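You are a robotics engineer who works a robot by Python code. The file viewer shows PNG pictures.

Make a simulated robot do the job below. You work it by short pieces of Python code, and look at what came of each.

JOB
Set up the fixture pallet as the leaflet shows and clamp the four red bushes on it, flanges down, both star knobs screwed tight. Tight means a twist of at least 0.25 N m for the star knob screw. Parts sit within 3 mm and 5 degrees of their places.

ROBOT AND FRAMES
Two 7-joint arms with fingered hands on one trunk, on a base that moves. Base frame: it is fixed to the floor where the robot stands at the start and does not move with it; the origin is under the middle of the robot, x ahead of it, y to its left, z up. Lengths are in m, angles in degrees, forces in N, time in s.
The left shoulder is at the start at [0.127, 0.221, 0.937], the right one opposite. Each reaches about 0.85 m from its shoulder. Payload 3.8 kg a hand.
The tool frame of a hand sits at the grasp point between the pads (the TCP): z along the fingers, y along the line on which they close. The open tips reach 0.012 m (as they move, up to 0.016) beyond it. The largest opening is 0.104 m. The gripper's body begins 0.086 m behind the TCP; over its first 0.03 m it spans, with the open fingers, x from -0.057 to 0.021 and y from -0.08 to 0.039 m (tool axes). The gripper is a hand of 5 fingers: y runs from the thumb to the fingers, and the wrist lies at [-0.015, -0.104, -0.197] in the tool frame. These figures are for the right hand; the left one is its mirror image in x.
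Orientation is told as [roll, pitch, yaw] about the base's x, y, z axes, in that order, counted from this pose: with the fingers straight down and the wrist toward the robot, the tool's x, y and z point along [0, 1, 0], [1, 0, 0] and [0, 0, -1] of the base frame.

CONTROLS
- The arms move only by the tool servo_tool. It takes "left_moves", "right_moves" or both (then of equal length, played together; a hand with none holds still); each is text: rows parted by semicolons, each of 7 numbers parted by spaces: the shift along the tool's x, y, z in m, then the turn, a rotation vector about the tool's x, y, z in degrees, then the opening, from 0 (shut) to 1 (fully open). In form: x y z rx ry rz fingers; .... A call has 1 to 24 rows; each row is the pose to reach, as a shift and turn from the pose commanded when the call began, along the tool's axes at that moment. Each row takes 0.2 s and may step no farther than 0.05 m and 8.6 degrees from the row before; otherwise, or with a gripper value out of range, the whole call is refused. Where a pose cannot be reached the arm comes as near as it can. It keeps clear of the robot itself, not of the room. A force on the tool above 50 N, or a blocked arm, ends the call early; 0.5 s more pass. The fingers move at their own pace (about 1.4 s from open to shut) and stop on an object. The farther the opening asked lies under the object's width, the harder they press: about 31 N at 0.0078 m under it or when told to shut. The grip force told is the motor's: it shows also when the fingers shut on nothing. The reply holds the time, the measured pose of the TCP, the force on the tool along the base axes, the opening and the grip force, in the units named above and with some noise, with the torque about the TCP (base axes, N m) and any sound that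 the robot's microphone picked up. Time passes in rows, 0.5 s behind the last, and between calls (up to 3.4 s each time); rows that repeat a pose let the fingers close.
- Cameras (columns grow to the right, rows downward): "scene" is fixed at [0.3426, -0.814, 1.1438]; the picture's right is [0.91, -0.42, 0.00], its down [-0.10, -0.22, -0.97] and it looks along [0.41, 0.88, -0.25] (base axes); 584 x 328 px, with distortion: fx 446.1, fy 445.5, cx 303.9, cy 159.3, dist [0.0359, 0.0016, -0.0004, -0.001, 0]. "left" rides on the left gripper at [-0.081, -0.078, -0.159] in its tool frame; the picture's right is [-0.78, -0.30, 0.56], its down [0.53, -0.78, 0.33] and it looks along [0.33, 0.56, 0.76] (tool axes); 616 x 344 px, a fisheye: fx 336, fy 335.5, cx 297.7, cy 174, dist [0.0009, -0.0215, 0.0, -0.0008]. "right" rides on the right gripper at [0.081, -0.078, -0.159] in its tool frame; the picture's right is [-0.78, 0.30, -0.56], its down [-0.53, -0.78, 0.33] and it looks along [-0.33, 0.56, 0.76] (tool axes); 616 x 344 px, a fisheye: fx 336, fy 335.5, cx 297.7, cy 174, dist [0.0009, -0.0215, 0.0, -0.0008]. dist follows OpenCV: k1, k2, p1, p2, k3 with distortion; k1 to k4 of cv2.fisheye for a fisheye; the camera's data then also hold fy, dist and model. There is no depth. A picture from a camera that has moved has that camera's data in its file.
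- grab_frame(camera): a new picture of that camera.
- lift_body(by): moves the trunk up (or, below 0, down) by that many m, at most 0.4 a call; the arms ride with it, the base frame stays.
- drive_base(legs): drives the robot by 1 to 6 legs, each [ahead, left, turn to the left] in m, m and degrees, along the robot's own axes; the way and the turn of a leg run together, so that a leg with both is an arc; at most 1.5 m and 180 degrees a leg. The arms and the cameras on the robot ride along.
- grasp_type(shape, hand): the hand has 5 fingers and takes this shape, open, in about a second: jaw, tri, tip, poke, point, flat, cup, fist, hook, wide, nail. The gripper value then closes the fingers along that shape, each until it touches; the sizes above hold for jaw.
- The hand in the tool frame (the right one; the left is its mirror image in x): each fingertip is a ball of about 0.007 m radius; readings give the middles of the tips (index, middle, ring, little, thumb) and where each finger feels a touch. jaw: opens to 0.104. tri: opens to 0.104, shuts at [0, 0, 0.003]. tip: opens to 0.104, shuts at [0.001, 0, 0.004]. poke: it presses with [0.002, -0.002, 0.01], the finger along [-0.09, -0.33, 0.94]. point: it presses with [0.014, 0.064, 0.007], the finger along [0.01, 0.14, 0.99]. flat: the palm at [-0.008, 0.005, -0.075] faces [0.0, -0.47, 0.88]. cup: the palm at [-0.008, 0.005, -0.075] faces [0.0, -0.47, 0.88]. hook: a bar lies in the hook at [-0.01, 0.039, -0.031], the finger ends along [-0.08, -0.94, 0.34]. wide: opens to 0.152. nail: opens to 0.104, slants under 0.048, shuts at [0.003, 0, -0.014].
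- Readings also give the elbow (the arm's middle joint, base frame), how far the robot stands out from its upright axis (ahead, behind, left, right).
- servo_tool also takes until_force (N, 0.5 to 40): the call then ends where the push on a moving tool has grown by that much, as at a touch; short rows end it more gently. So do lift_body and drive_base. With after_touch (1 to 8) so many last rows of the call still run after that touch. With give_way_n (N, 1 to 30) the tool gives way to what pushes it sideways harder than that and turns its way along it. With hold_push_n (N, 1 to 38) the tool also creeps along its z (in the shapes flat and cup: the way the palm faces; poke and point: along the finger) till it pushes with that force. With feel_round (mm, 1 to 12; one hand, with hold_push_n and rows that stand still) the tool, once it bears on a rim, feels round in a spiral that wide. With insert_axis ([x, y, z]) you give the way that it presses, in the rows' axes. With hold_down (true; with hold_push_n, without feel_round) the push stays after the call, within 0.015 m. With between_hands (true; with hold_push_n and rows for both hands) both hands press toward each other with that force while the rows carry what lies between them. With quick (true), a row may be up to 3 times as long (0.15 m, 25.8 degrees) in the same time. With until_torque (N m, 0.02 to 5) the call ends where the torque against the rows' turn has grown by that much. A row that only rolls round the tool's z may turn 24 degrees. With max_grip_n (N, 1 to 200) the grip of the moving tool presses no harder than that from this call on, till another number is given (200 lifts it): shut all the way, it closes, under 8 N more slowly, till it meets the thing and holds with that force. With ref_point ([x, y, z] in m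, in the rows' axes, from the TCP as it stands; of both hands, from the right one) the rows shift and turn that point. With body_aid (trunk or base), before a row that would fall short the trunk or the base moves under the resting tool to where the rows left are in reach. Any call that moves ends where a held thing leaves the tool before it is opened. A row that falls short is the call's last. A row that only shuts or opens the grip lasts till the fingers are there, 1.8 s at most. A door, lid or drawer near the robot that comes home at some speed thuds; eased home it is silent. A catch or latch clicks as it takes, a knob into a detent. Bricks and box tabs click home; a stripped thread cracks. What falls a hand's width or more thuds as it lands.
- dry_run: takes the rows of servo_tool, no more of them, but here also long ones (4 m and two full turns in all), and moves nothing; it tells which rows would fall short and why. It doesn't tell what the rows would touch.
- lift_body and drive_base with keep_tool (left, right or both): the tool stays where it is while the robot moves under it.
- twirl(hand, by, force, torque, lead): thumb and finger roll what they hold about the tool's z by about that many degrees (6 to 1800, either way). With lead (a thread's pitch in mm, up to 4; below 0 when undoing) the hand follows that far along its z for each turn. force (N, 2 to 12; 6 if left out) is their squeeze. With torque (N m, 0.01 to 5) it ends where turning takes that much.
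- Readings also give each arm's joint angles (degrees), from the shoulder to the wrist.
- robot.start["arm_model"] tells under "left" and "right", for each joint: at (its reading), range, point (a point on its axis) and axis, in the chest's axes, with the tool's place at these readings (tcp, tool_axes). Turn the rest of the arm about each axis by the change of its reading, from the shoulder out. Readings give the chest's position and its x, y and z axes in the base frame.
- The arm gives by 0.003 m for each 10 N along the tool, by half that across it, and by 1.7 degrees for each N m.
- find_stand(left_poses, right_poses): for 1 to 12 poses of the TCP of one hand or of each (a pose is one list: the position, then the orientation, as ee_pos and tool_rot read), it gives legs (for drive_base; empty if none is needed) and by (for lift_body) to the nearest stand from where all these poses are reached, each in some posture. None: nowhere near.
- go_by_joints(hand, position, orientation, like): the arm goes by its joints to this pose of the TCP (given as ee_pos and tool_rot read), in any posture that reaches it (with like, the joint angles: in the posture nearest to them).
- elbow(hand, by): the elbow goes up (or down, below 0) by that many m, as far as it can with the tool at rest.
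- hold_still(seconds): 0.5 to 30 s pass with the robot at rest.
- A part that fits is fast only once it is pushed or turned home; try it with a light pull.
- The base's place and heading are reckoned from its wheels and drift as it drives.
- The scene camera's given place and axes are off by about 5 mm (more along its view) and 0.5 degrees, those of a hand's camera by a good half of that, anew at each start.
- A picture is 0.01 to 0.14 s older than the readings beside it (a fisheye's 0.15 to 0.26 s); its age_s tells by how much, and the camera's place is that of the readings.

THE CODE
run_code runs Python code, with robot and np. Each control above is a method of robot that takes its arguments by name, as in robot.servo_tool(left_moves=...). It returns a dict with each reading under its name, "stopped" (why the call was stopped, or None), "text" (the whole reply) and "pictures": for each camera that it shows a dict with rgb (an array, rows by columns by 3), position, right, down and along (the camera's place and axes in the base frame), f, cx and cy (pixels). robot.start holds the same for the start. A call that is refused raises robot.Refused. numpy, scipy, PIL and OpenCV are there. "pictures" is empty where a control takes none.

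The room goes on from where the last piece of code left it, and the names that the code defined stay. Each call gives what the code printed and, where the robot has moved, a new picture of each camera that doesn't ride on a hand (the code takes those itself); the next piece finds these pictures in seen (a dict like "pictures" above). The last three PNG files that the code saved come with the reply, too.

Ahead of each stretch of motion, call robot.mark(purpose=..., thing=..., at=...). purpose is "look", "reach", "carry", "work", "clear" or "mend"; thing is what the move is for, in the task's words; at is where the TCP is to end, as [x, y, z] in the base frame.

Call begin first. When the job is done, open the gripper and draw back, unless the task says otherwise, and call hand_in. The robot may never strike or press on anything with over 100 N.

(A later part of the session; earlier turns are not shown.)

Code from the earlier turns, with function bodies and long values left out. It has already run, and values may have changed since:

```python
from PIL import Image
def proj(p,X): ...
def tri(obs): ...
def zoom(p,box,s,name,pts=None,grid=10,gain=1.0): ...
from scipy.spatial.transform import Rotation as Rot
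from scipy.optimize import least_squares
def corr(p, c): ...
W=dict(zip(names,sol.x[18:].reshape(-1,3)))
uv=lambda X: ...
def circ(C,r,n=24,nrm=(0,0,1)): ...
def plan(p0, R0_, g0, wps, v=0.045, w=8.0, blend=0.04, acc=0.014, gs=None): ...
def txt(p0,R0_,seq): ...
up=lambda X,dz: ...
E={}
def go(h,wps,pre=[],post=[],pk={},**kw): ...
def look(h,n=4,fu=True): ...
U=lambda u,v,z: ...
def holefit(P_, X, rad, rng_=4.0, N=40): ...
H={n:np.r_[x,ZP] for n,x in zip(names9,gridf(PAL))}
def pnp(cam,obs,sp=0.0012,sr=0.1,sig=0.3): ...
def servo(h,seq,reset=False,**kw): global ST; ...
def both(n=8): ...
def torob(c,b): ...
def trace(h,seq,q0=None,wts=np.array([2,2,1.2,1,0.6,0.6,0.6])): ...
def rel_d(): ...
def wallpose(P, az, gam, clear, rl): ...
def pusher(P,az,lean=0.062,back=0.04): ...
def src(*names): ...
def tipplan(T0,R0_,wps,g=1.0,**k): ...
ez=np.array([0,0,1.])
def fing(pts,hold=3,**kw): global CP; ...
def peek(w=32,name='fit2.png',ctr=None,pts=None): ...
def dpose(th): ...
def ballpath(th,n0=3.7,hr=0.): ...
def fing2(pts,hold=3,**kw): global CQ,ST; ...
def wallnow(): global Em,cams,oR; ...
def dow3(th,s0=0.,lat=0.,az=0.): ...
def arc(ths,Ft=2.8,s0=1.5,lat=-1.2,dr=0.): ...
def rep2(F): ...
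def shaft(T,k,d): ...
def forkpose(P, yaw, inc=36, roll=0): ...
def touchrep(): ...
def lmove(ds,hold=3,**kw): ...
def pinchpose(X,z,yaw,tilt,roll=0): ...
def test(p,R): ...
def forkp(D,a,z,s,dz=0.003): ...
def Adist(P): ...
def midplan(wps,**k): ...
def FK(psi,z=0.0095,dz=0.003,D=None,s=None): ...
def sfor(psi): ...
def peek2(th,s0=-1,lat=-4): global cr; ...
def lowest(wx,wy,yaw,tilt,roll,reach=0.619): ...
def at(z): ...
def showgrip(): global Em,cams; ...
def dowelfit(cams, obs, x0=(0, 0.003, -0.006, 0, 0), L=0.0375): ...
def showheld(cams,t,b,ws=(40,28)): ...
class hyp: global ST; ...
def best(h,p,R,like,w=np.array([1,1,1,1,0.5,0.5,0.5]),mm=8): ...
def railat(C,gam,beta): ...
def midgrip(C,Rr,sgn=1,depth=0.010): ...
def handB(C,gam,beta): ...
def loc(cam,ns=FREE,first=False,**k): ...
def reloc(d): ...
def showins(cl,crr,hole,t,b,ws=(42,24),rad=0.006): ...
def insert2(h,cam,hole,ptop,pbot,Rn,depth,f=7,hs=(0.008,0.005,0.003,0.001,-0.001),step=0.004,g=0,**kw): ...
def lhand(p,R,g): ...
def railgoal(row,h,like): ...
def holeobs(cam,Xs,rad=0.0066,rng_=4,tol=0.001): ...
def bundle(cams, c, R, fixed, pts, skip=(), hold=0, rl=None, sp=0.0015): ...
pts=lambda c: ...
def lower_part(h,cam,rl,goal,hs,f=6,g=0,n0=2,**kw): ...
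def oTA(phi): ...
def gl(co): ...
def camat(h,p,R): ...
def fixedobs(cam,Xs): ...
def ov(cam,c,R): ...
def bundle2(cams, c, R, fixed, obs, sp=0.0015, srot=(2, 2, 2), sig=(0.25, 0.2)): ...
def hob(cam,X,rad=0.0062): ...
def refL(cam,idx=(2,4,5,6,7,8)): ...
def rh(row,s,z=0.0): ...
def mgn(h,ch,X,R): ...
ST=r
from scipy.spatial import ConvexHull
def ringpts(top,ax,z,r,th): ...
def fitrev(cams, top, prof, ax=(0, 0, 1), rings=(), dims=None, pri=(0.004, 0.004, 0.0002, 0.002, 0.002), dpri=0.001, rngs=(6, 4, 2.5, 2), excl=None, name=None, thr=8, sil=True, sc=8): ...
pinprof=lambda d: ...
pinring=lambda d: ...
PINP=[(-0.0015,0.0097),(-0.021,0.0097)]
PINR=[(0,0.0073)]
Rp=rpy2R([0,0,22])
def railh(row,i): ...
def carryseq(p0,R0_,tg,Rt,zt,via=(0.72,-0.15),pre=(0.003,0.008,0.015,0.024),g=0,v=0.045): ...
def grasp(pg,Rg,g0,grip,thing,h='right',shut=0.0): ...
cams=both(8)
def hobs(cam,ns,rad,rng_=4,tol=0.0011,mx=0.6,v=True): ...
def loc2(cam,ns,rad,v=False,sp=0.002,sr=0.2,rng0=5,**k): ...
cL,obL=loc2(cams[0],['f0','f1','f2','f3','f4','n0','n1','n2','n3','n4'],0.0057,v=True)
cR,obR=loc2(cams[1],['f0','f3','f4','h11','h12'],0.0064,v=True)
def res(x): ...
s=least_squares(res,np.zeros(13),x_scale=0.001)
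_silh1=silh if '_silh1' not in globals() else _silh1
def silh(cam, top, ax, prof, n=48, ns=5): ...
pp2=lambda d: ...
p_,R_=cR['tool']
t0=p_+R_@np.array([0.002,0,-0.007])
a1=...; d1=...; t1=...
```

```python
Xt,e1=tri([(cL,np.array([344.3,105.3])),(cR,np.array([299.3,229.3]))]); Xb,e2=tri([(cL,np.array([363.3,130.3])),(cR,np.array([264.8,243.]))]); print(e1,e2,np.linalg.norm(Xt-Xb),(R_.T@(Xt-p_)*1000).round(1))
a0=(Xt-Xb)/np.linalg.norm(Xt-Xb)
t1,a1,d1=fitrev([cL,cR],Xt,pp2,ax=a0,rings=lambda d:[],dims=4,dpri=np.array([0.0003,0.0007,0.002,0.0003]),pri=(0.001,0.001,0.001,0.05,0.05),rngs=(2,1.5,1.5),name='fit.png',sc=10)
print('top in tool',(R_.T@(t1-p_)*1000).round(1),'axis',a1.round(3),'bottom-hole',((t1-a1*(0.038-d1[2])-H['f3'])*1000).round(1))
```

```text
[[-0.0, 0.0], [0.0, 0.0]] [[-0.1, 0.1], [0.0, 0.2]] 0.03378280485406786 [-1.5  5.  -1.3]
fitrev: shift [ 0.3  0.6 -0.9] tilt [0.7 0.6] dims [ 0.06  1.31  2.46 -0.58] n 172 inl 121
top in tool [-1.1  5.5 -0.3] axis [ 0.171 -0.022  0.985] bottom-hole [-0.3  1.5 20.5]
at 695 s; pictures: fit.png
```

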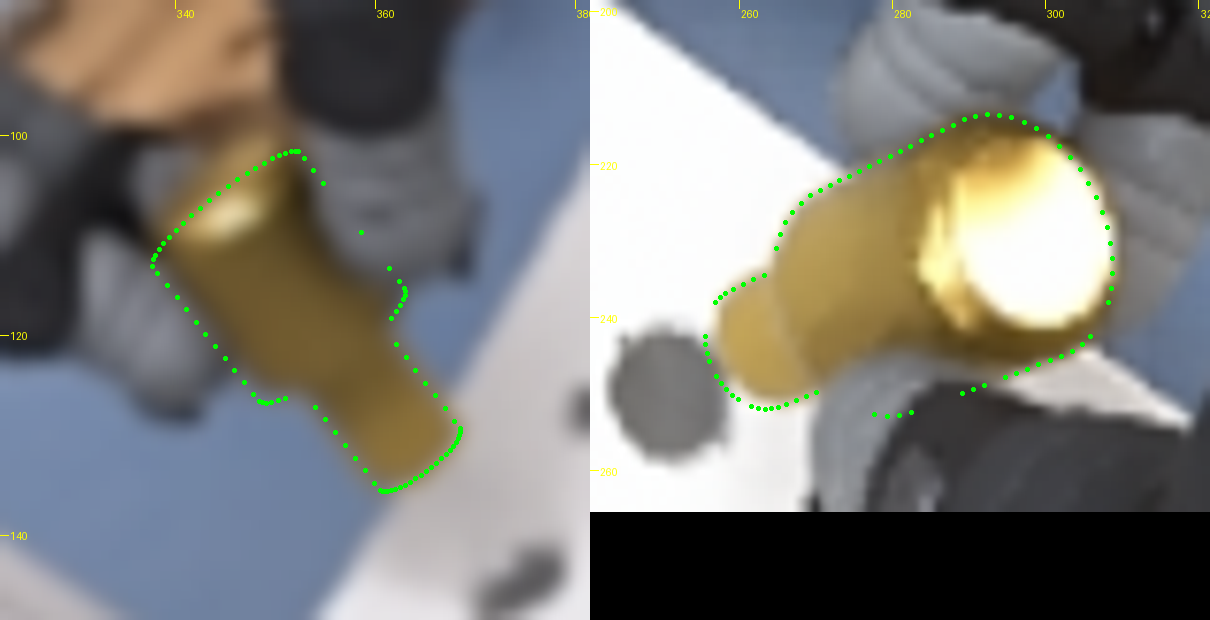

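```python
ft=np.array(ST['right_fingertips'])[[0,1,4]]
def balls(cam,pose,ft):
    out=[]
    for f in ft:
        X=pose[0]+pose[1]@f; out.append(proj(cam,circ(X,0.007,16,nrm=X-cam['position'])))
    return np.vstack(out)
a=zoom(cL,(315,80,385,150),10,'z0.png',pts=balls(cL,cR['tool'],ft),grid=10)
b=zoom(cL,(315,80,385,150),10,'z0.png',pts=balls(cL,cams[1]['tool'],ft),grid=10)
cv_=Image.new('RGB',(1400,700)); cv_.paste(a,(0,0)); cv_.paste(b,(700,0)); cv_.save('z0.png')
zoom(cR,(240,180,340,290),7,'z1.png',pts=balls(cR,cR['tool'],ft),grid=10)
print(cams[1]['tool'][0],cR['tool'][0],ST['right_ee_pos'],uv(cL['position']),cL['position'][2])
```

```text
[0.5995 0.1973 0.9009] [0.5991 0.2004 0.9073] [0.5994, 0.1976, 0.901] [0.4203 0.2637 1.0257] 1.02569249534902
at 695 s; pictures: z0.png, z1.png
```

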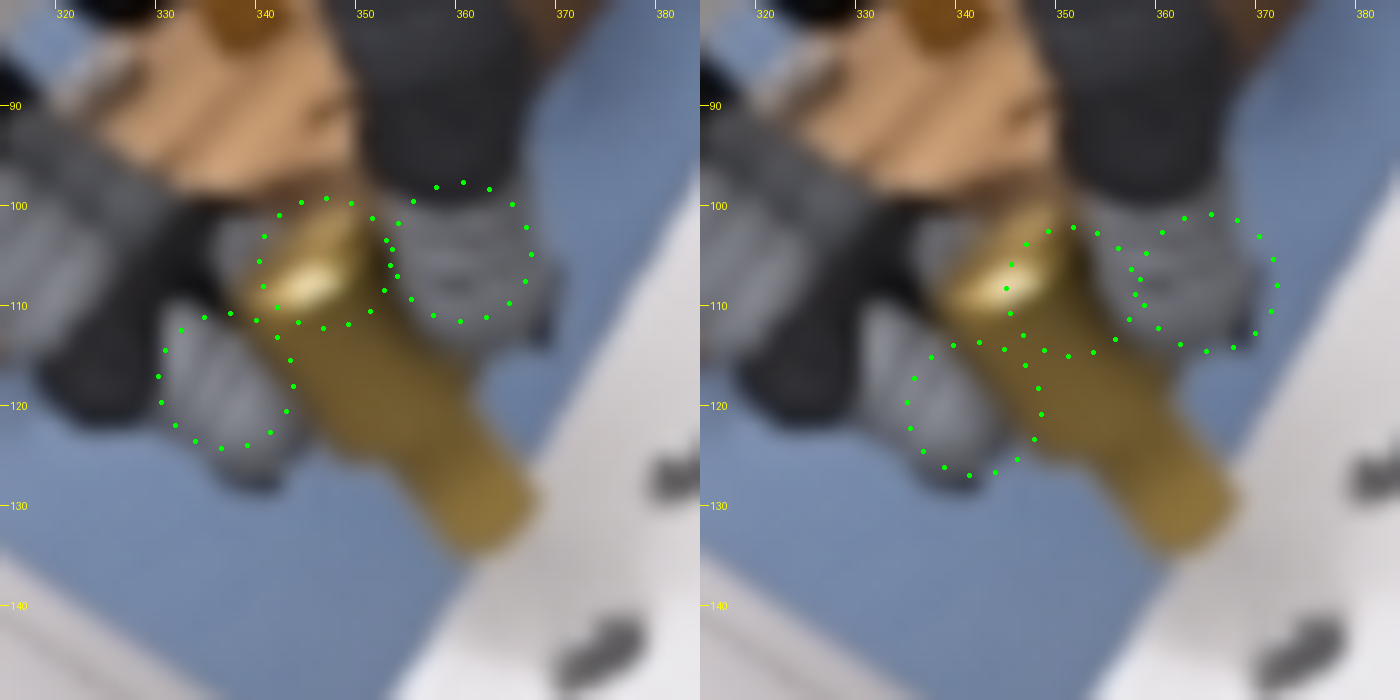

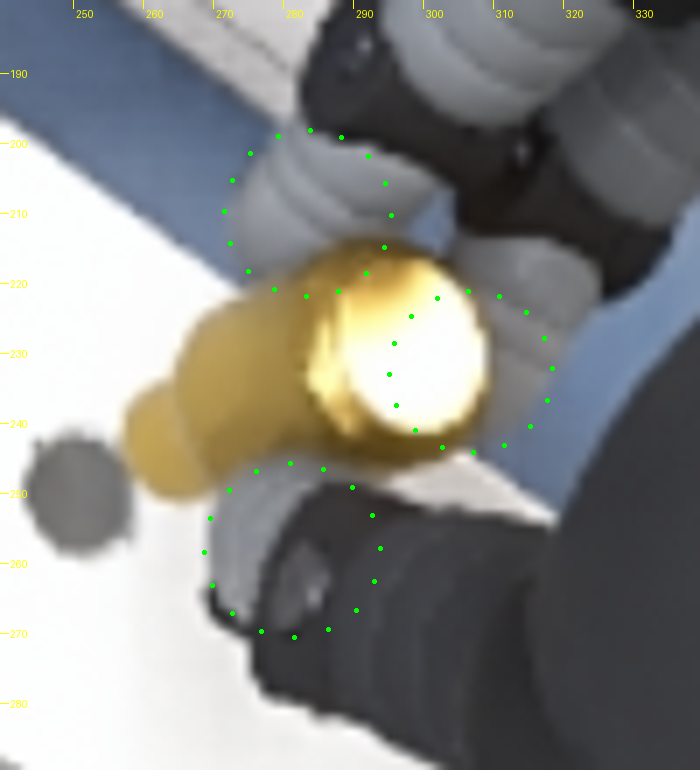

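```python
def touches(h='right'):
    for l in ST['text'].split('\n'):
        if l.startswith(h+'_touch'):
            import re; return np.array([[float(x) for x in m.split(',')] for m in re.findall(r'\[([-0-9., ]+)\]',l)])
tc=touches(); s=least_squares(lambda c:np.linalg.norm(tc[:,:2]-c,axis=1)-0.0095,[0,0],x_scale=.001); print(tc,s.x,s.fun)
def pinsolve(cL,cR,ut,ub,cen,L0=0.037,sL=0.002):
    p_,R_=cR['tool']; back=-(H['f3']-cR['position']); back/=np.linalg.norm(back)
    def un(x): return x[:3],x[3:6],corr(cR,np.r_[back*x[6],0,0,0])
    def res(x):
        t,b,c2=un(x); p2=p_+back*x[6]; tt=R_.T@(t-p2); bb=R_.T@(b-p2); m=tt+(bb-tt)*(0.004-tt[2])/(bb[2]-tt[2])
        return np.r_[(proj(cL,t)[0]-ut[0])/1.0,(proj(c2,t)[0]-ut[1])/0.7,(proj(cL,b)[0]-ub[0])/0.5,(proj(c2,b)[0]-ub[1])/0.4,(m[:2]-cen)/0.001,(np.linalg.norm(t-b)-L0)/sL,(x[6]+0.002)/0.003]
    s=least_squares(res,np.r_[Xt,Xb,0],x_scale=.001); t,b,c2=un(s.x); a=(t-b)/np.linalg.norm(t-b)
    print('back',s.x[6].round(4),'L',np.linalg.norm(t-b).round(4),'tilt',np.degrees(a[:2]).round(1),'b-hole',((b-H['f3'])*1000).round(1),'top tool',(R_.T@(t-p_-back*s.x[6])*1000).round(1),s.fun.round(1)); return t,b,p_+back*s.x[6]
for L0 in (0.034,0.037,0.04):
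    t2,b2,p2=pinsolve(cL,cR,[np.array([344.3,105.3]),np.array([299.3,229.3])],[np.array([363.3,130.3]),np.array([264.8,243.])],s.x if len(s.x)==2 else None,L0)
```

```text
[[ 0.0063  0.0088  0.0039]
 [-0.0053  0.0059  0.005 ]
 [ 0.0012 -0.0087  0.0031]] [0.0024 0.0004] [-0.0003 -0.0001 -0.0003]
back 0.0004 L 0.0357 tilt [ 5.1 -0.4] b-hole [-0.4  1.6 23.7] top tool [ 0.5  3.1 -3.8] [-0.7 -1.6 -1.2  0.4 -0.7 -0.3 -0.3  0.3 -1.6  2.   0.9  0.8]
back 0.0002 L 0.0366 tilt [4.2 0. ] b-hole [-0.2  1.5 23.3] top tool [ 0.7  2.8 -4.5] [-0.9 -2.  -1.1  0.3 -0.5  0.  -0.2  0.3 -1.4  1.8 -0.2  0.7]
back 0.0001 L 0.0375 tilt [3.3 0.4] b-hole [ 0.1  1.3 22.9] top tool [ 1.   2.6 -5.2] [-1.1 -2.3 -1.1  0.3 -0.3  0.4 -0.1  0.3 -1.2  1.6 -1.2  0.7]
at 695 s; pictures: none, as the robot has not moved
```

```python
def straight(R_,a,k=1.0):
    rv=np.cross(a,ez); n=np.linalg.norm(rv); return Rot.from_rotvec(rv/max(n,1e-9)*np.arcsin(n)*k).as_matrix()@R_
p_,R_=cR['tool']; t2,b2,p2=pinsolve(cL,cR,[np.array([344.3,105.3]),np.array([299.3,229.3])],[np.array([363.3,130.3]),np.array([264.8,243.])],np.array([0.0024,0.0004]),0.037)
b2=up(b2,-0.001); pb=R_.T@(b2-p2); pt=R_.T@(t2-p2); Rv=straight(R_,(t2-b2)/np.linalg.norm(t2-b2),0.8)
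E['right']=(p2,R_); tg=up(H['f3'],0.005)-Rv@pb
robot.mark(purpose="carry",thing="brass pin",at=[float(x) for x in tg])
r=go('right',[(tg,Rv,0)],pk=dict(v=0.012,acc=0.005),reset=True)
cams=both(8)
cL,obL=loc2(cams[0],['f0','f1','f2','f4','n0','n1','n2','n3','n4'],0.0057)
cR,obR=loc2(cams[1],['f4','h11','h12'],0.0064,v=True)
vert=lambda cam,X:np.vstack([proj(cam,circ(up(X,z),0.006,12)) for z in (0,0.005)]+[proj(cam,up(X,z)) for z in np.arange(0.01,0.05,0.005)])
a=zoom(cL,(330,95,400,165),10,'z0.png',pts=vert(cL,H['f3']),grid=10); b=zoom(cR,(240,200,310,270),10,'z1.png',pts=vert(cR,H['f3']),grid=10)
def side(ims,name):
    cv_=Image.new('RGB',(sum(i.width for i in ims),max(i.height for i in ims))); xx=0
    for i in ims: cv_.paste(i,(xx,0)); xx+=i.width
    cv_.save(name)
side([a,b],'z0.png')
```

```text
back 0.0003 L 0.0366 tilt [4.2 0. ] b-hole [-0.2  1.5 23.3] top tool [ 0.8  2.8 -4.5] [-0.9 -2.  -1.1  0.3 -0.5  0.  -0.2  0.3 -1.4  1.9 -0.2  0.8]
t 696.0 right [0.5993 0.1978 0.8841] [-1.2, -2.7, 22.2] F [-0.1, 0.2, 0.0] T [0.01, -0.02, 0.01] gap 0.0093 grip 9.9 q [51.1, 3.2, -62.3, 92.5, 6.0, -93.1, 61.5] stopped: None
    right_touch: [[0.0075, 0.0088, 0.0029], [-0.0049, 0.0061, 0.0055], -, -, [0.0012, -0.0104, 0.003]]
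    right joints allow a turn about the tool's z of: [50.0, -150.0]
    meas-aim mm [ 2.  -1.2 -6. ] deg [-0.15  0.08  0.2 ] meas-chain [ 0.8 -1.3 -1.8]
pnp: tool shift mm [-1.1  3.7  1.5] rms px 0.31
pnp: tool shift mm [-1.1  3.8  1.4] rms px 0.33
pnp: tool shift mm [-1.7  3.6  1.3] rms px 0.18
   f4 [-0.  -0.2] 6.5 0.13 40 
   h12 [0.1 0.1] 6.3 0.11 40 
pnp: tool shift mm [-1.8  3.6  1.3] rms px 0.18
at 696 s; pictures: scene, z1.png, z0.png
```

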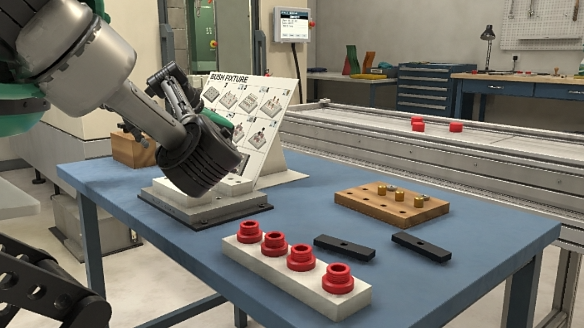

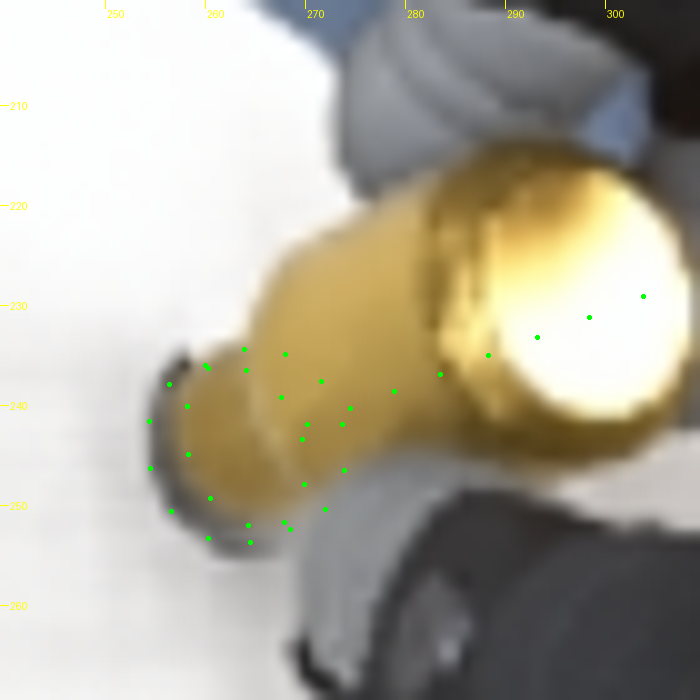

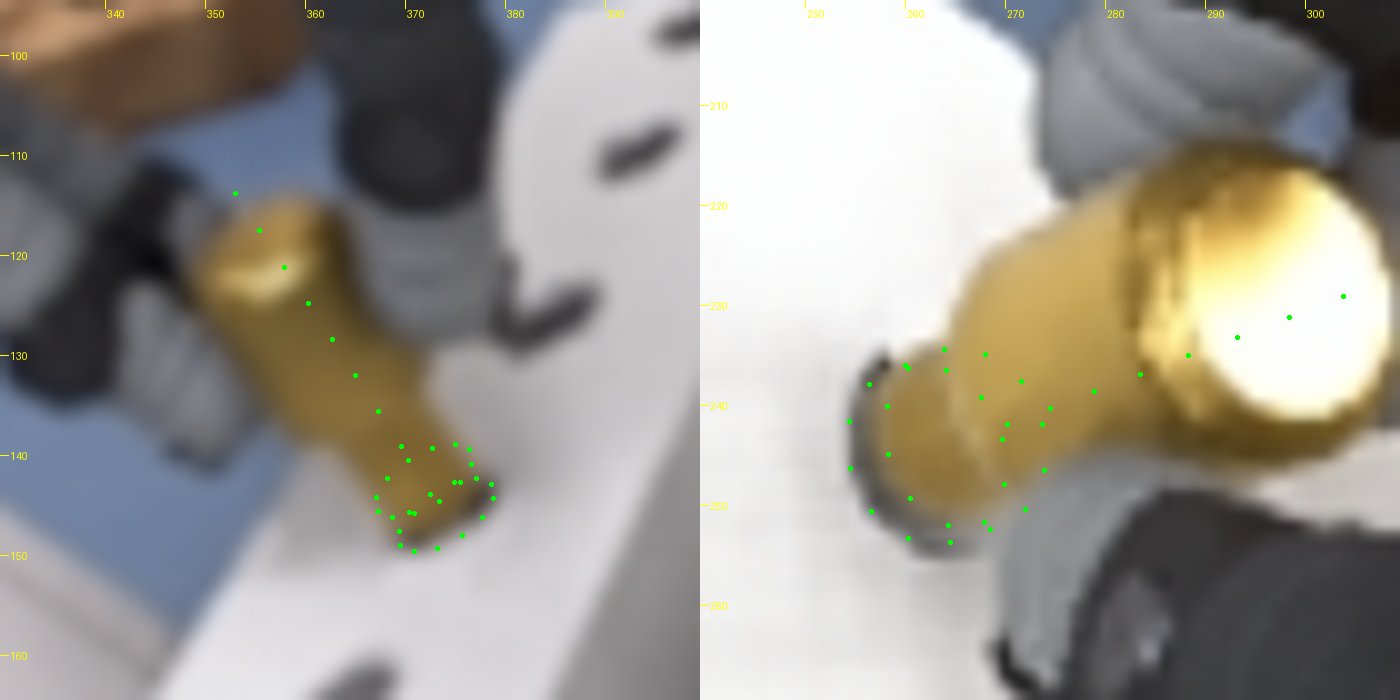

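```python
Xb,e2=tri([(cL,np.array([372.0,144.0])),(cR,np.array([264.8,243.]))]); Xt,e1=tri([(cL,np.array([356.0,119.5])),(cR,np.array([299.3,229.3]))]); print(((Xb-H['f3'])*1000).round(1),((Xt-H['f3'])*1000).round(1),e2,e1)
def push_in(h,dxy,dzs,f=6,g=0,Rn=None,piv=None,thing='',**kw):
    # small sideways correction first, then straight down; dzs are drops from the present pose
    p0,R0_=E[h]; Rn=R0_ if Rn is None else Rn; piv=np.zeros(3) if piv is None else piv
    base=p0+R0_@piv-Rn@piv+np.r_[dxy[:2],0]
    robot.mark(purpose="work",thing=thing,at=[float(x) for x in up(base,-dzs[-1])])
    r=servo(h,[(up(base,-z),Rn,g) for z in dzs],reset=True,until_force=f,**kw); print('went down mm',(p0[2]-E[h][0][2])*1000); return r
d=H['f3']-Xb
r=push_in('right',d,(0.0,0.002,0.005,0.009,0.013,0.017,0.02),f=5,thing='brass pin')
cams=both(6); cL,obL=loc2(cams[0],['f0','f1','f4','n0','n1','n2','n3','n4'],0.0057)
pinpts=lambda cam,X:np.vstack([proj(cam,circ(up(X,z),0.0097,16)) for z in (0,0.021)])
side([zoom(cL,(330,95,400,165),10,'z0.png',pts=pinpts(cL,H['f3']),grid=10),zoom(cams[1],(240,200,310,270),10,'z0.png',grid=10)],'z0.png')
```

```text
[0.4 0.5 3.4] [ 3.7 -1.  36.4] [[0.1, -0.0], [-0.0, -0.1]] [[-0.4, 0.1], [0.0, 0.8]]
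t 698.1 right [0.5983 0.1969 0.8698] [-1.2, -2.8, 22.2] F [-0.5, -1.3, 2.1] T [0.01, -0.05, 0.01] gap 0.0066 grip 10.1 q [49.8, 3.4, -62.9, 91.6, 4.9, -91.3, 62.0] stopped: stopped in row 7 (right hand): the force on the tool changed by as much as was asked; the commanded pose now lies on the row's line, as far along as the tool got
    right_touch: [[0.0088, 0.009, 0.0047], [-0.006, 0.0026, 0.006], -, -, [-0.0007, -0.0064, 0.0012]]
    right joints allow a turn about the tool's z of: [50.0, -140.0]
    stopped in row 7 (right hand): the force on the tool changed by as much as was asked; the commanded pose now lies on the row's line, as far along as the tool got
    meas-aim mm [-1.2  1.6  4.6] deg [0.15 0.07 0.11] meas-chain None
went down mm 15.381571377203528
pnp: tool shift mm [ 2.   0.5 -1.7] rms px 0.3
pnp: tool shift mm [ 1.6  0.7 -1.3] rms px 0.28
at 698 s; pictures: scene, z0.png
```

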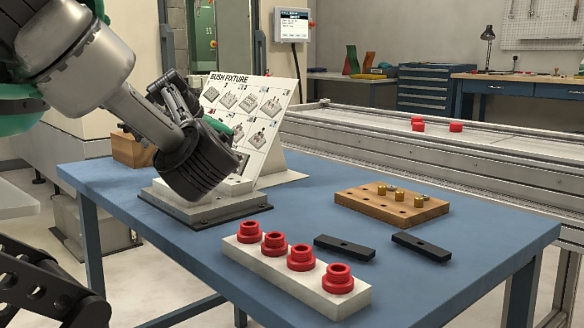

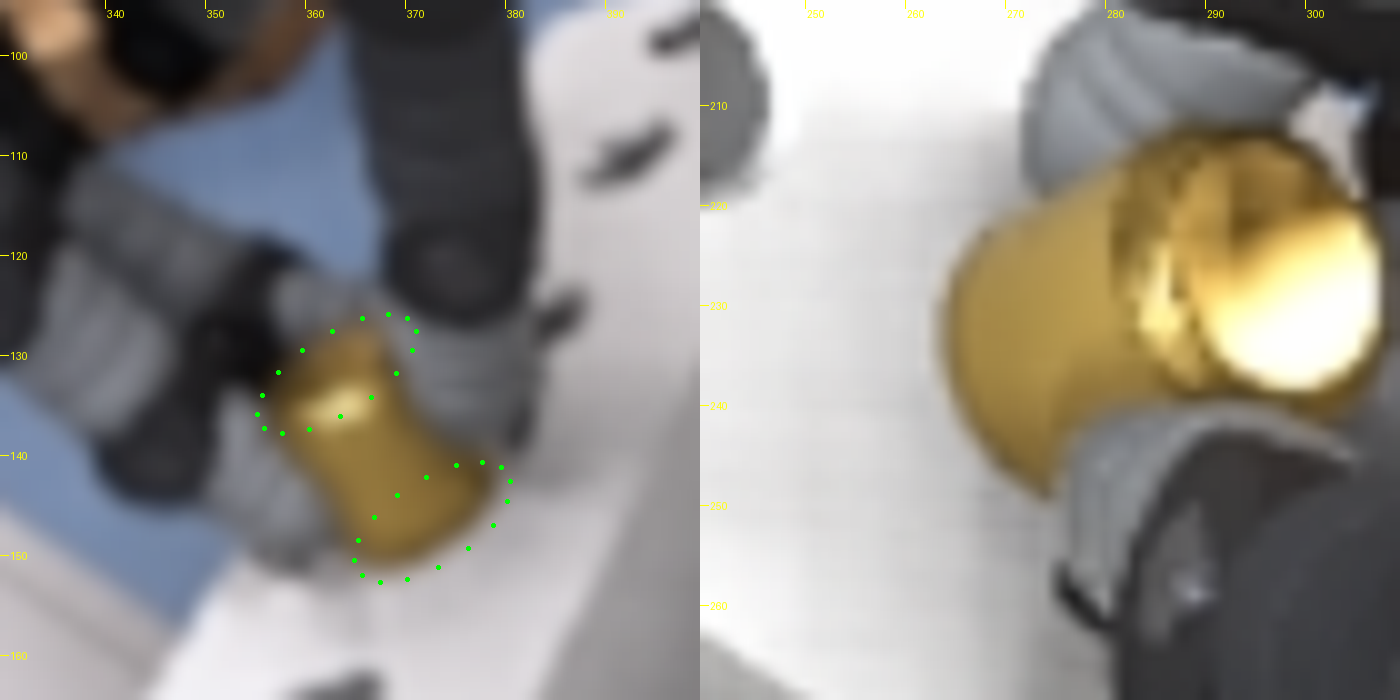

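```python
for k in ('b0','b1','b2','b3'): W[k]=W[k]+np.array([-0.0018,0.0009,0.0027])
def leave(tg,Rt,g1,g2,zt,via=(0.72,-0.15),thing='',pre=None,v=0.045,h='right',dz0=0.001):
    p0,R0_=E[h]; pr=[(up(p0,dz0),R0_,g1),(up(p0,0.004),R0_,g1)] if pre is None else pre
    wps=[(np.r_[p0[:2],zt],R0_,g1)]+([(U(via[0],via[1],zt),None,(g1+g2)/2)] if via else [])+[(np.r_[tg[:2],max(tg[2]+0.01,min(zt,tg[2]+0.05))],Rt,g2),(tg,Rt,g2)]
    sq=pr+plan(*pr[-1],wps,v=v,blend=0.03); d=robot.dry_run(**{h+'_moves':txt(*E[h],sq)})['text'].split('\n')[0]
    if 'every row' not in d: print(d); return None
    robot.mark(purpose="reach",thing=thing,at=[float(x) for x in tg]); return servo(h,sq,reset=True)
GP=np.array([0.0,0.0015,0])
r=leave(up(W['b1'],0.022)-Rp@GP,Rp,0.32,0.30,0.91,thing='brass pin')
cams=both(8); cL,obL=loc2(cams[0],['f0','f1','f4','n0','n1','n2','n3','n4'],0.0057)
zoom(cL,(310,50,510,240),4,'z0.png',pts=pinpts(cL,H['f3']),grid=20)
t1,a1,_=fitrev([cams[1]],W['b1'],PINP,rings=PINR,rngs=(5,3,2,1.5),name='fit.png')
```

```text
t 701.6 right [ 0.9183 -0.0235  0.8631] [0.2, -0.2, 22.1] F [0.2, -0.8, 0.0] T [0.03, -0.01, -0.02] gap 0.0319 grip 0.1 q [63.2, 21.4, -40.7, 51.1, 34.8, -58.8, 16.3] stopped: None
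    right joints allow a turn about the tool's z of: [50.0, -30.0]
    meas-aim mm [ 0.8 -2.  -2. ] deg [ 0.26 -0.11  0.1 ] meas-chain [ 0.8 -2.  -2. ]
pnp: tool shift mm [ 0.2  2.  -0.3] rms px 0.25
pnp: tool shift mm [ 0.3  2.1 -0.2] rms px 0.26
fitrev: shift [ 2.3 -1.4 -8.5] tilt [ 0. -0.] dims [] n 102 inl 96
at 702 s; pictures: scene, z0.png, fit.png
```

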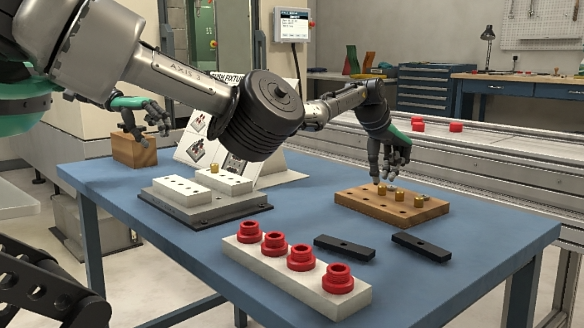

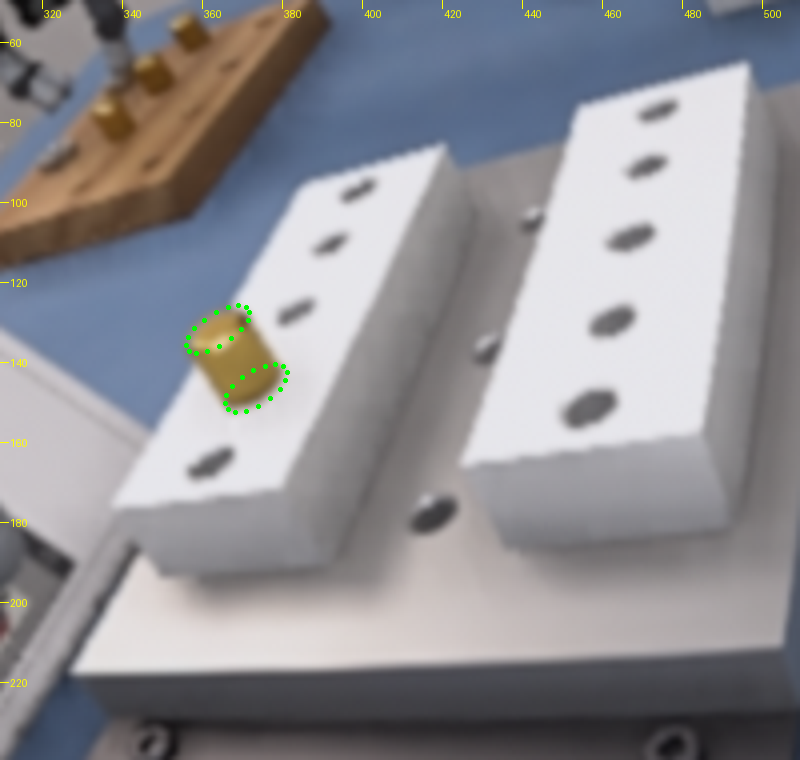

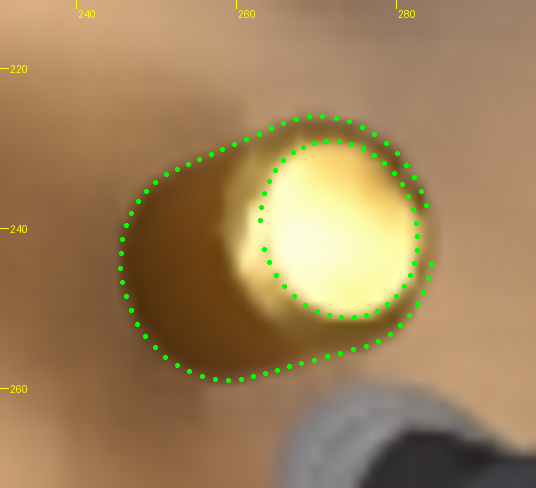

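```python
PINP=[(-0.0015,0.0094),(-0.0205,0.0094)]; PINR=[(0,0.0072)]
def onplane(cam,t,z,hh=0.010):
    m=up(t,-hh); C=cam['position']; return up(C+(m-C)*(z-hh-C[2])/(m[2]-C[2]),hh)
t1=onplane(cams[1],t1,0.8431); print(((t1-W['b1'])*1000).round(1))
pgr=up(t1,-0.0045)-Rp@GP
r=grasp(pgr,Rp,0.30,10,'brass pin'); print(touches())
```

```text
[-2.3  0.5 -0. ]
t 704.5 right [ 0.916  -0.0216  0.8378] [-0.2, 0.1, 21.8] F [1.4, 0.4, -0.2] T [0.01, 0.0, 0.01] gap 0.0135 grip 6.8 q [62.1, 20.1, -41.1, 48.3, 33.8, -55.9, 16.5] stopped: None
    right_touch: [[0.0045, 0.0081, 0.0047], [-0.0068, 0.01, 0.0042], -, -, [0.0003, -0.008, 0.0021]]
    right joints allow a turn about the tool's z of: [50.0, -30.0]
    meas-aim mm [ 0.8 -0.6 -0.8] deg [-0.22  0.02 -0.2 ] meas-chain [ 0.3 -1.4 -2.8]
[[0.0091, 0.0118, 0.0044], [-0.0091, 0.0144, 0.0041], [-0.0252, -0.0071, -0.0604], [-0.0352, -0.0072, -0.0671], [0.0001, -0.0143, 0.0027]]
[[ 0.0045  0.0081  0.0047]
 [-0.0068  0.01    0.0042]
 [ 0.0003 -0.008   0.0021]]
at 704 s; pictures: scene
```

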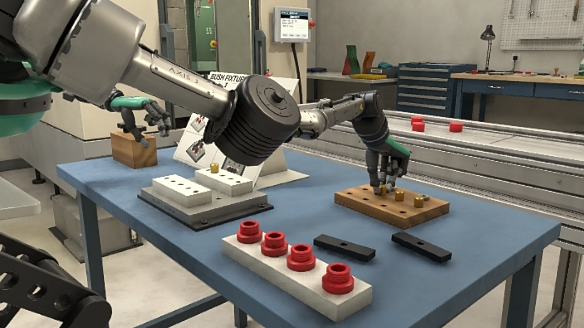

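```python
def pincentre():
    tc=touches(); return least_squares(lambda c:np.linalg.norm(tc[:,:2]-c,axis=1)-0.0095,[0,0.001],x_scale=.001).x
cP=look('right',4)
def carrypin(nm,off=np.array([0.0015,-0.0015,0]),zt=0.92,via=(0.72,-0.15)):
    cen=pincentre(); tg=up(H[nm],0.0375)-Rp@np.r_[cen,0]+off
    sq=carryseq(*E['right'],tg,Rp,zt,via=via,pre=(0.003,0.008,0.015)); d=robot.dry_run(right_moves=txt(*E['right'],sq))['text'].split('\n')[0]; print(len(sq),d)
    if 'every row' not in d: return
    robot.mark(purpose="carry",thing="brass pin",at=[float(x) for x in tg])
    r=servo('right',sq,reset=True); print(ST['right_fingertips'],uv(np.array(ST['right_elbow'])))
def viewpin(nm,nl,nr):
    global cL,cR,cams
    cams=both(8); cL,_=loc2(cams[0],nl,0.0057); cR,_=loc2(cams[1],nr,0.0064,v=True)
    u_=proj(cL,up(H[nm],0.02))[0].astype(int)
    side([zoom(cL,(u_[0]-35,u_[1]-35,u_[0]+35,u_[1]+35),10,'z0.png',pts=vert(cL,H[nm]),grid=10),zoom(cR,(240,200,320,270),10,'z0.png',pts=vert(cR,H[nm]),grid=10)],'z0.png')
carrypin('n3')
viewpin('n3',['f0','f1','f2','f4','n4','n3'],['n4','n3','h12','f4','f2'])
Image.fromarray(np.hstack([c_['rgb'] for c_ in cams]).astype(np.uint8)).resize((1848,516)).save('b.png')
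```

```text
18 every row is in reach
t 708.6 right [0.4996 0.1715 0.8899] [-0.2, 0.1, 21.8] F [0.3, -0.1, -1.2] T [-0.03, 0.01, -0.03] gap 0.0123 grip 9.6 q [49.1, 4.8, -70.1, 107.8, 7.9, -105.5, 72.1] stopped: None
    right_touch: [[0.006, 0.0072, 0.0034], [-0.0071, 0.009, 0.0044], -, -, [-0.0004, -0.0083, 0.0014]]
    right joints allow a turn about the tool's z of: [90.0, -240.0]
    meas-aim mm [1.1 0.5 0.3] deg [-0.22  0.02 -0.2 ] meas-chain [ 0.6 -1.1 -2.1]
[[0.0087, 0.0105, 0.0041], [-0.0091, 0.0144, 0.0041], [-0.0249, -0.0049, -0.0655], [-0.0358, -0.0057, -0.0707], [-0.0005, -0.0132, 0.0016]] [ 0.4016 -0.3185  0.9785]
pnp: tool shift mm [ 1.   0.2 -1.4] rms px 0.28
pnp: tool shift mm [ 0.8  0.2 -1.4] rms px 0.27
pnp: tool shift mm [0.1 1.2 1.1] rms px 0.47
   n4 [-0.4  0.1] 6.4 0.18 40 
   n3 [0.5 0.2] 7.1 0.14 37 
   h12 [-0.1 -0.6] 6.6 0.18 40 
   f4 [-0.1  0.2] 6.1 0.14 40 
pnp: tool shift mm [0.  1.2 1.2] rms px 0.46
at 709 s; pictures: scene, z0.png, b.png
```

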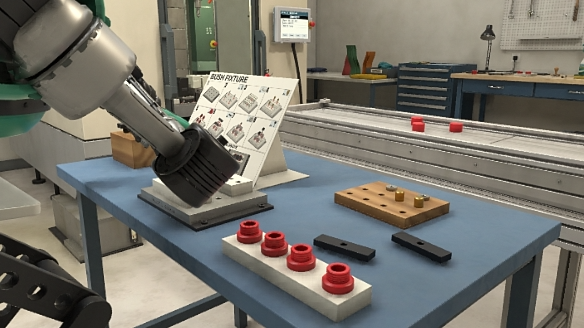

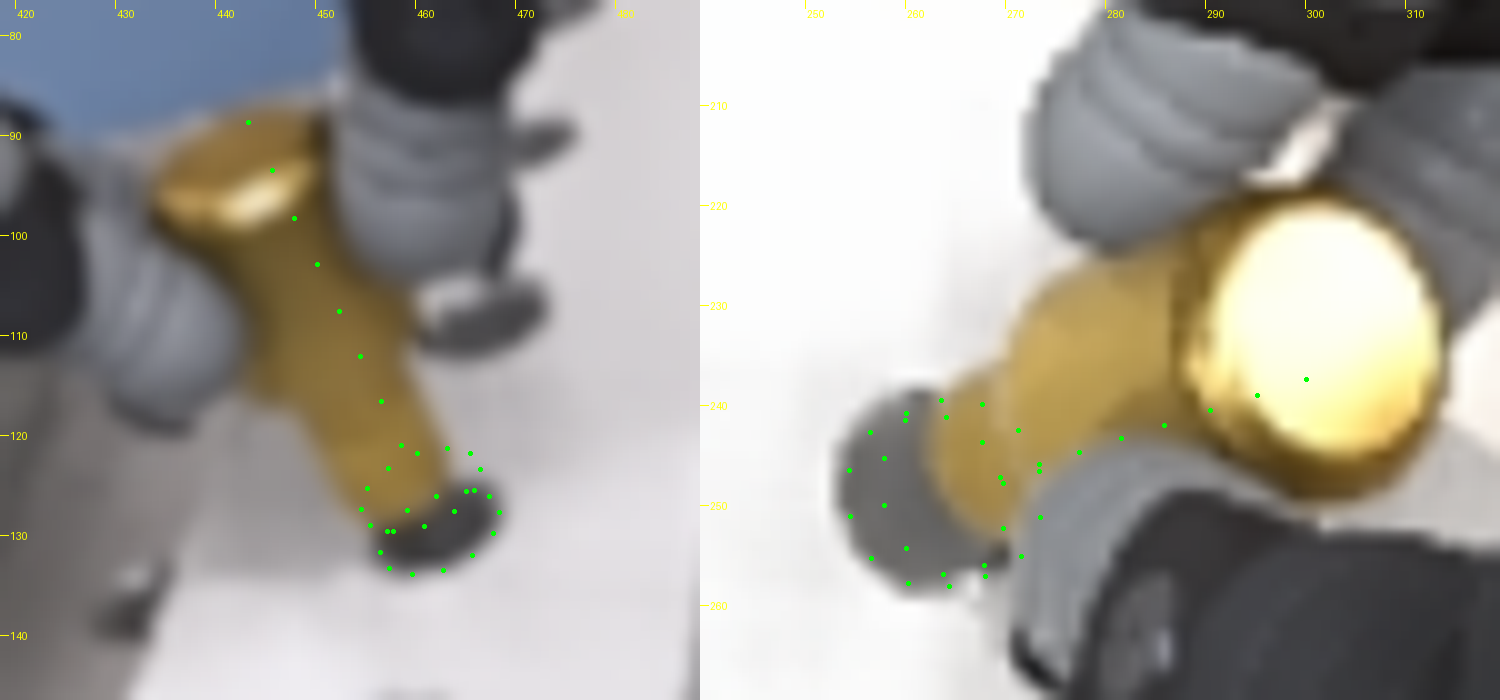

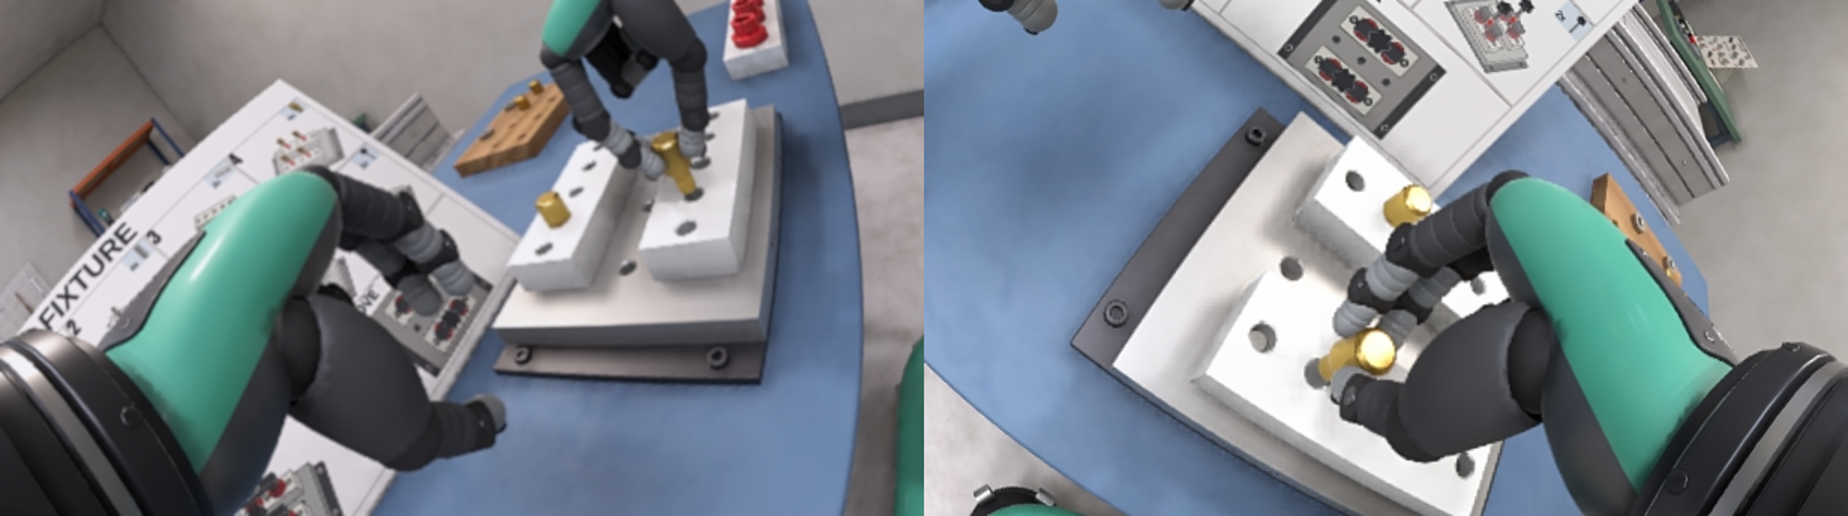

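```python
def pinends(nm,ub,ut):
    Xb,e2=tri([(cL,np.array(ub[0],float)),(cR,np.array(ub[1],float))]); Xt,e1=tri([(cL,np.array(ut[0],float)),(cR,np.array(ut[1],float))])
    print('bottom',((Xb-H[nm])*1000).round(1),'top',((Xt-H[nm])*1000).round(1),e2,e1); return Xb,Xt
Xb,Xt=pinends('n3',[(457.2,124.3),(270.5,244.8)],[(442.3,92.3),(302,232.5)])
PIN2=[(-0.0015,0.0093),(-0.0205,0.0093),(-0.0205,0.0057),(-0.0345,0.0055)]
t1,a1,_=fitrev([cL,cR],Xt,PIN2,ax=(Xt-Xb)/np.linalg.norm(Xt-Xb),pri=(0.001,0.001,0.001,0.05,0.05),rngs=(2,1.5,1.5),name='fit.png',sc=10)
print(((t1-a1*0.0345-H['n3'])*1000).round(1),np.degrees(a1[:2]))
```

```text
bottom [ 3.8 -0.4  5.9] top [ 4.4 -0.3 41.5] [[-0.1, 0.0], [-0.1, 0.2]] [[-1.1, -0.0], [-0.7, 1.6]]
fitrev: shift [ 0.5 -0.2  0.6] tilt [ 3.7 -1.6] dims [] n 152 inl 111
[2.1 0.3 7.7] [ 4.6919 -1.3273]
at 709 s; pictures: fit.png
```

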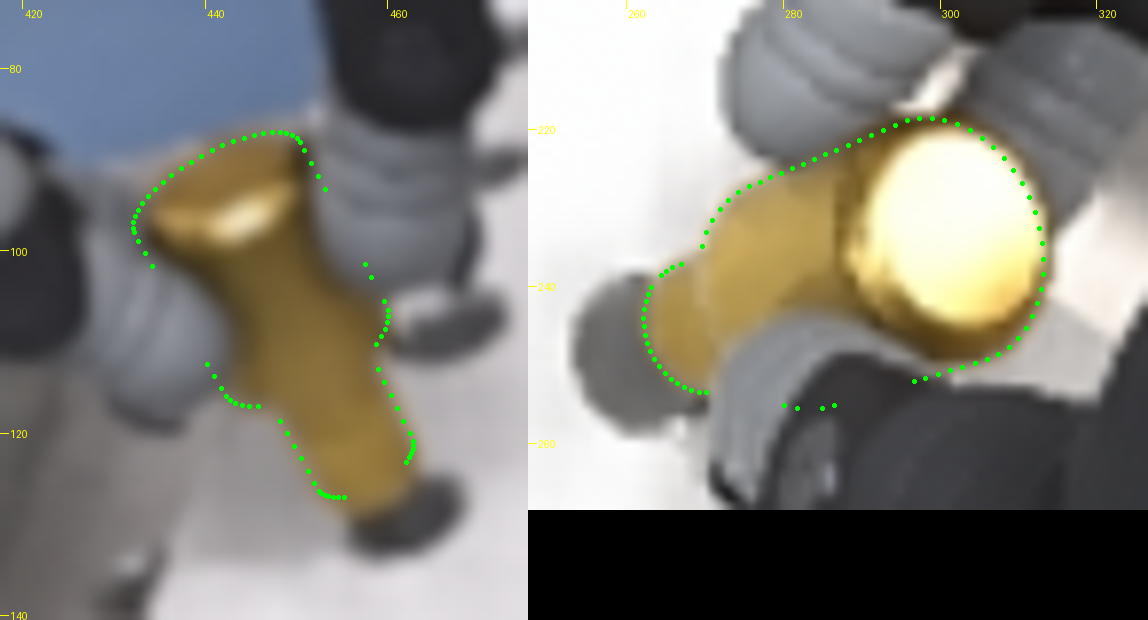

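```python
r=push_in('right',np.array([-0.0035,0.0005]),(0.001,0.003,0.005,0.008,0.012,0.016,0.020,0.024),f=5,thing='brass pin')
def checkpin(nm,nl):
    global cams,cL
    cams=both(6); cL,obL=loc2(cams[0],nl,0.0057); u_=proj(cL,up(H[nm],0.015))[0].astype(int)
    side([zoom(cL,(u_[0]-35,u_[1]-35,u_[0]+35,u_[1]+35),10,'z0.png',pts=pinpts(cL,H[nm]),grid=10),zoom(cams[1],(240,200,320,270),10,'z0.png',grid=10)],'z0.png')
checkpin('n3',['f0','f1','f2','f4','n4'])
```

```text
t 711.0 right [0.4964 0.1718 0.8688] [-0.1, 0.1, 21.8] F [-0.1, -0.1, 1.4] T [0.01, 0.0, 0.01] gap 0.0127 grip 10.2 q [47.3, 5.4, -71.6, 106.7, 6.2, -103.1, 73.0] stopped: stopped in row 8 (right hand): the force on the tool changed by as much as was asked; the commanded pose now lies on the row's line, as far along as the tool got
    right_touch: [[0.0061, 0.0069, 0.0042], [-0.0073, 0.0087, 0.0044], -, -, [-0.0002, -0.0081, 0.0024]]
    right joints allow a turn about the tool's z of: [20.0, -240.0]
    stopped in row 8 (right hand): the force on the tool changed by as much as was asked; the commanded pose now lies on the row's line, as far along as the tool got
    meas-aim mm [ 0.1 -0.3  2.3] deg [ 0.03  0.05 -0.05] meas-chain None
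went down mm 21.729262270864915
pnp: tool shift mm [ 0.5  1.1 -1. ] rms px 0.26
pnp: tool shift mm [ 0.6  1.4 -0.8] rms px 0.33
at 711 s; pictures: scene, z0.png
```

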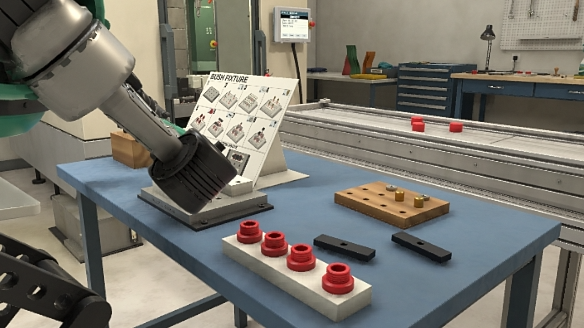

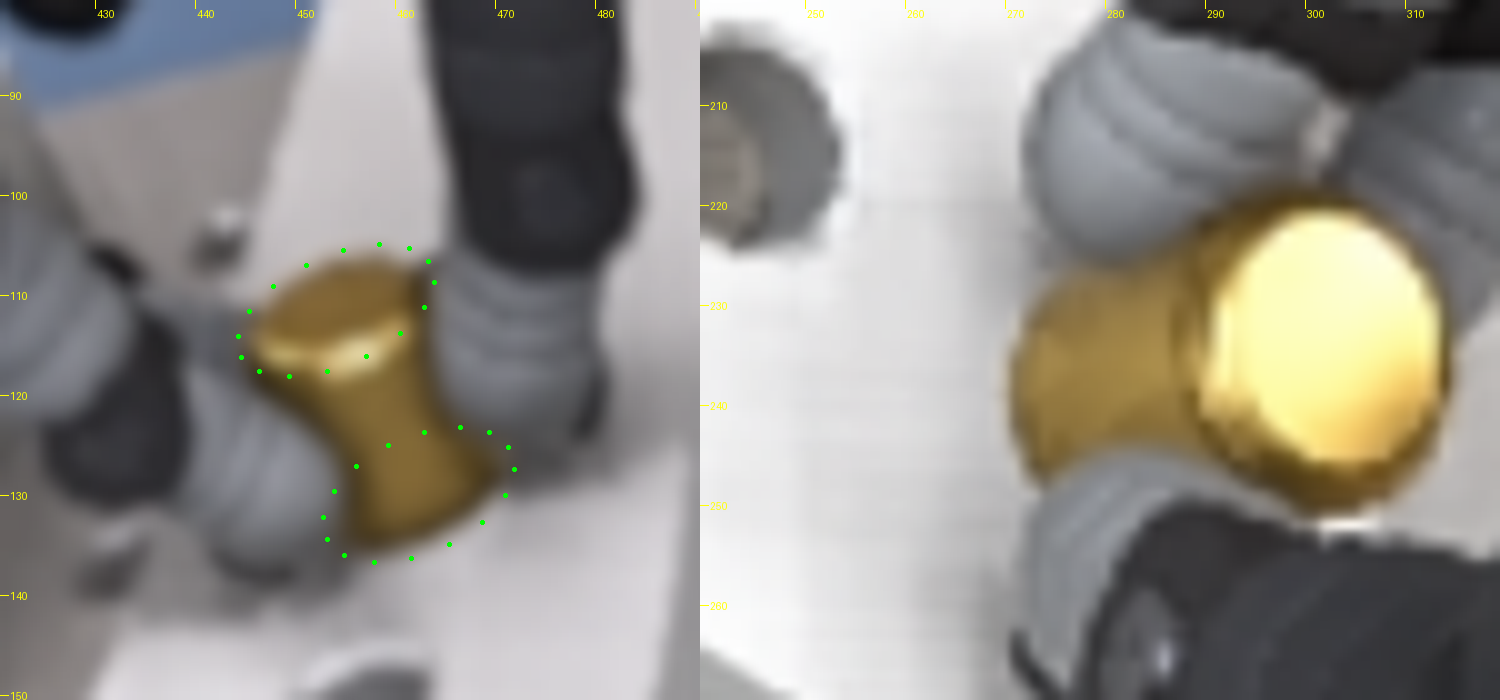

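```python
print('seat offset',((E['right'][0]+E['right'][1]@np.r_[pincentre(),0]-H['n3'])*1000).round(1))
for k in ('b2','b3'): W[k]=W[k]+np.array([-0.0015,0.0003,0])
r=leave(up(W['b2'],0.022)-Rp@GP,Rp,0.32,0.30,0.915,thing='brass pin',via=(0.70,-0.16))
cams=both(8)
t1,a1,_=fitrev([cams[1]],W['b2'],PINP,rings=PINR,rngs=(5,3,2,1.5),name='fit.png'); t1=onplane(cams[1],t1,0.8431); print(((t1-W['b2'])*1000).round(1))
Image.fromarray(np.hstack([c_['rgb'] for c_ in cams]).astype(np.uint8)).resize((1848,516)).save('b.png')
```

```text
seat offset [-1.  -0.2 18. ]
t 715.9 right [ 0.928  -0.0689  0.8641] [-0.1, 0.2, 21.8] F [0.1, 0.0, 0.7] T [0.0, 0.0, 0.0] gap 0.0331 grip 0.1 q [62.7, 27.2, -41.7, 52.7, 40.1, -58.1, 13.4] stopped: None
    right joints allow a turn about the tool's z of: [60.0, -30.0]
    meas-aim mm [ 0.3  0.5 -1. ] deg [-0.17  0.15 -0.2 ] meas-chain [ 0.3  0.5 -1. ]
fitrev: shift [ 1.5 -0.  -0.1] tilt [-0.  0.] dims [] n 105 inl 93
[ 1.5 -0.  -0. ]
at 716 s; pictures: scene, fit.png, b.png
```

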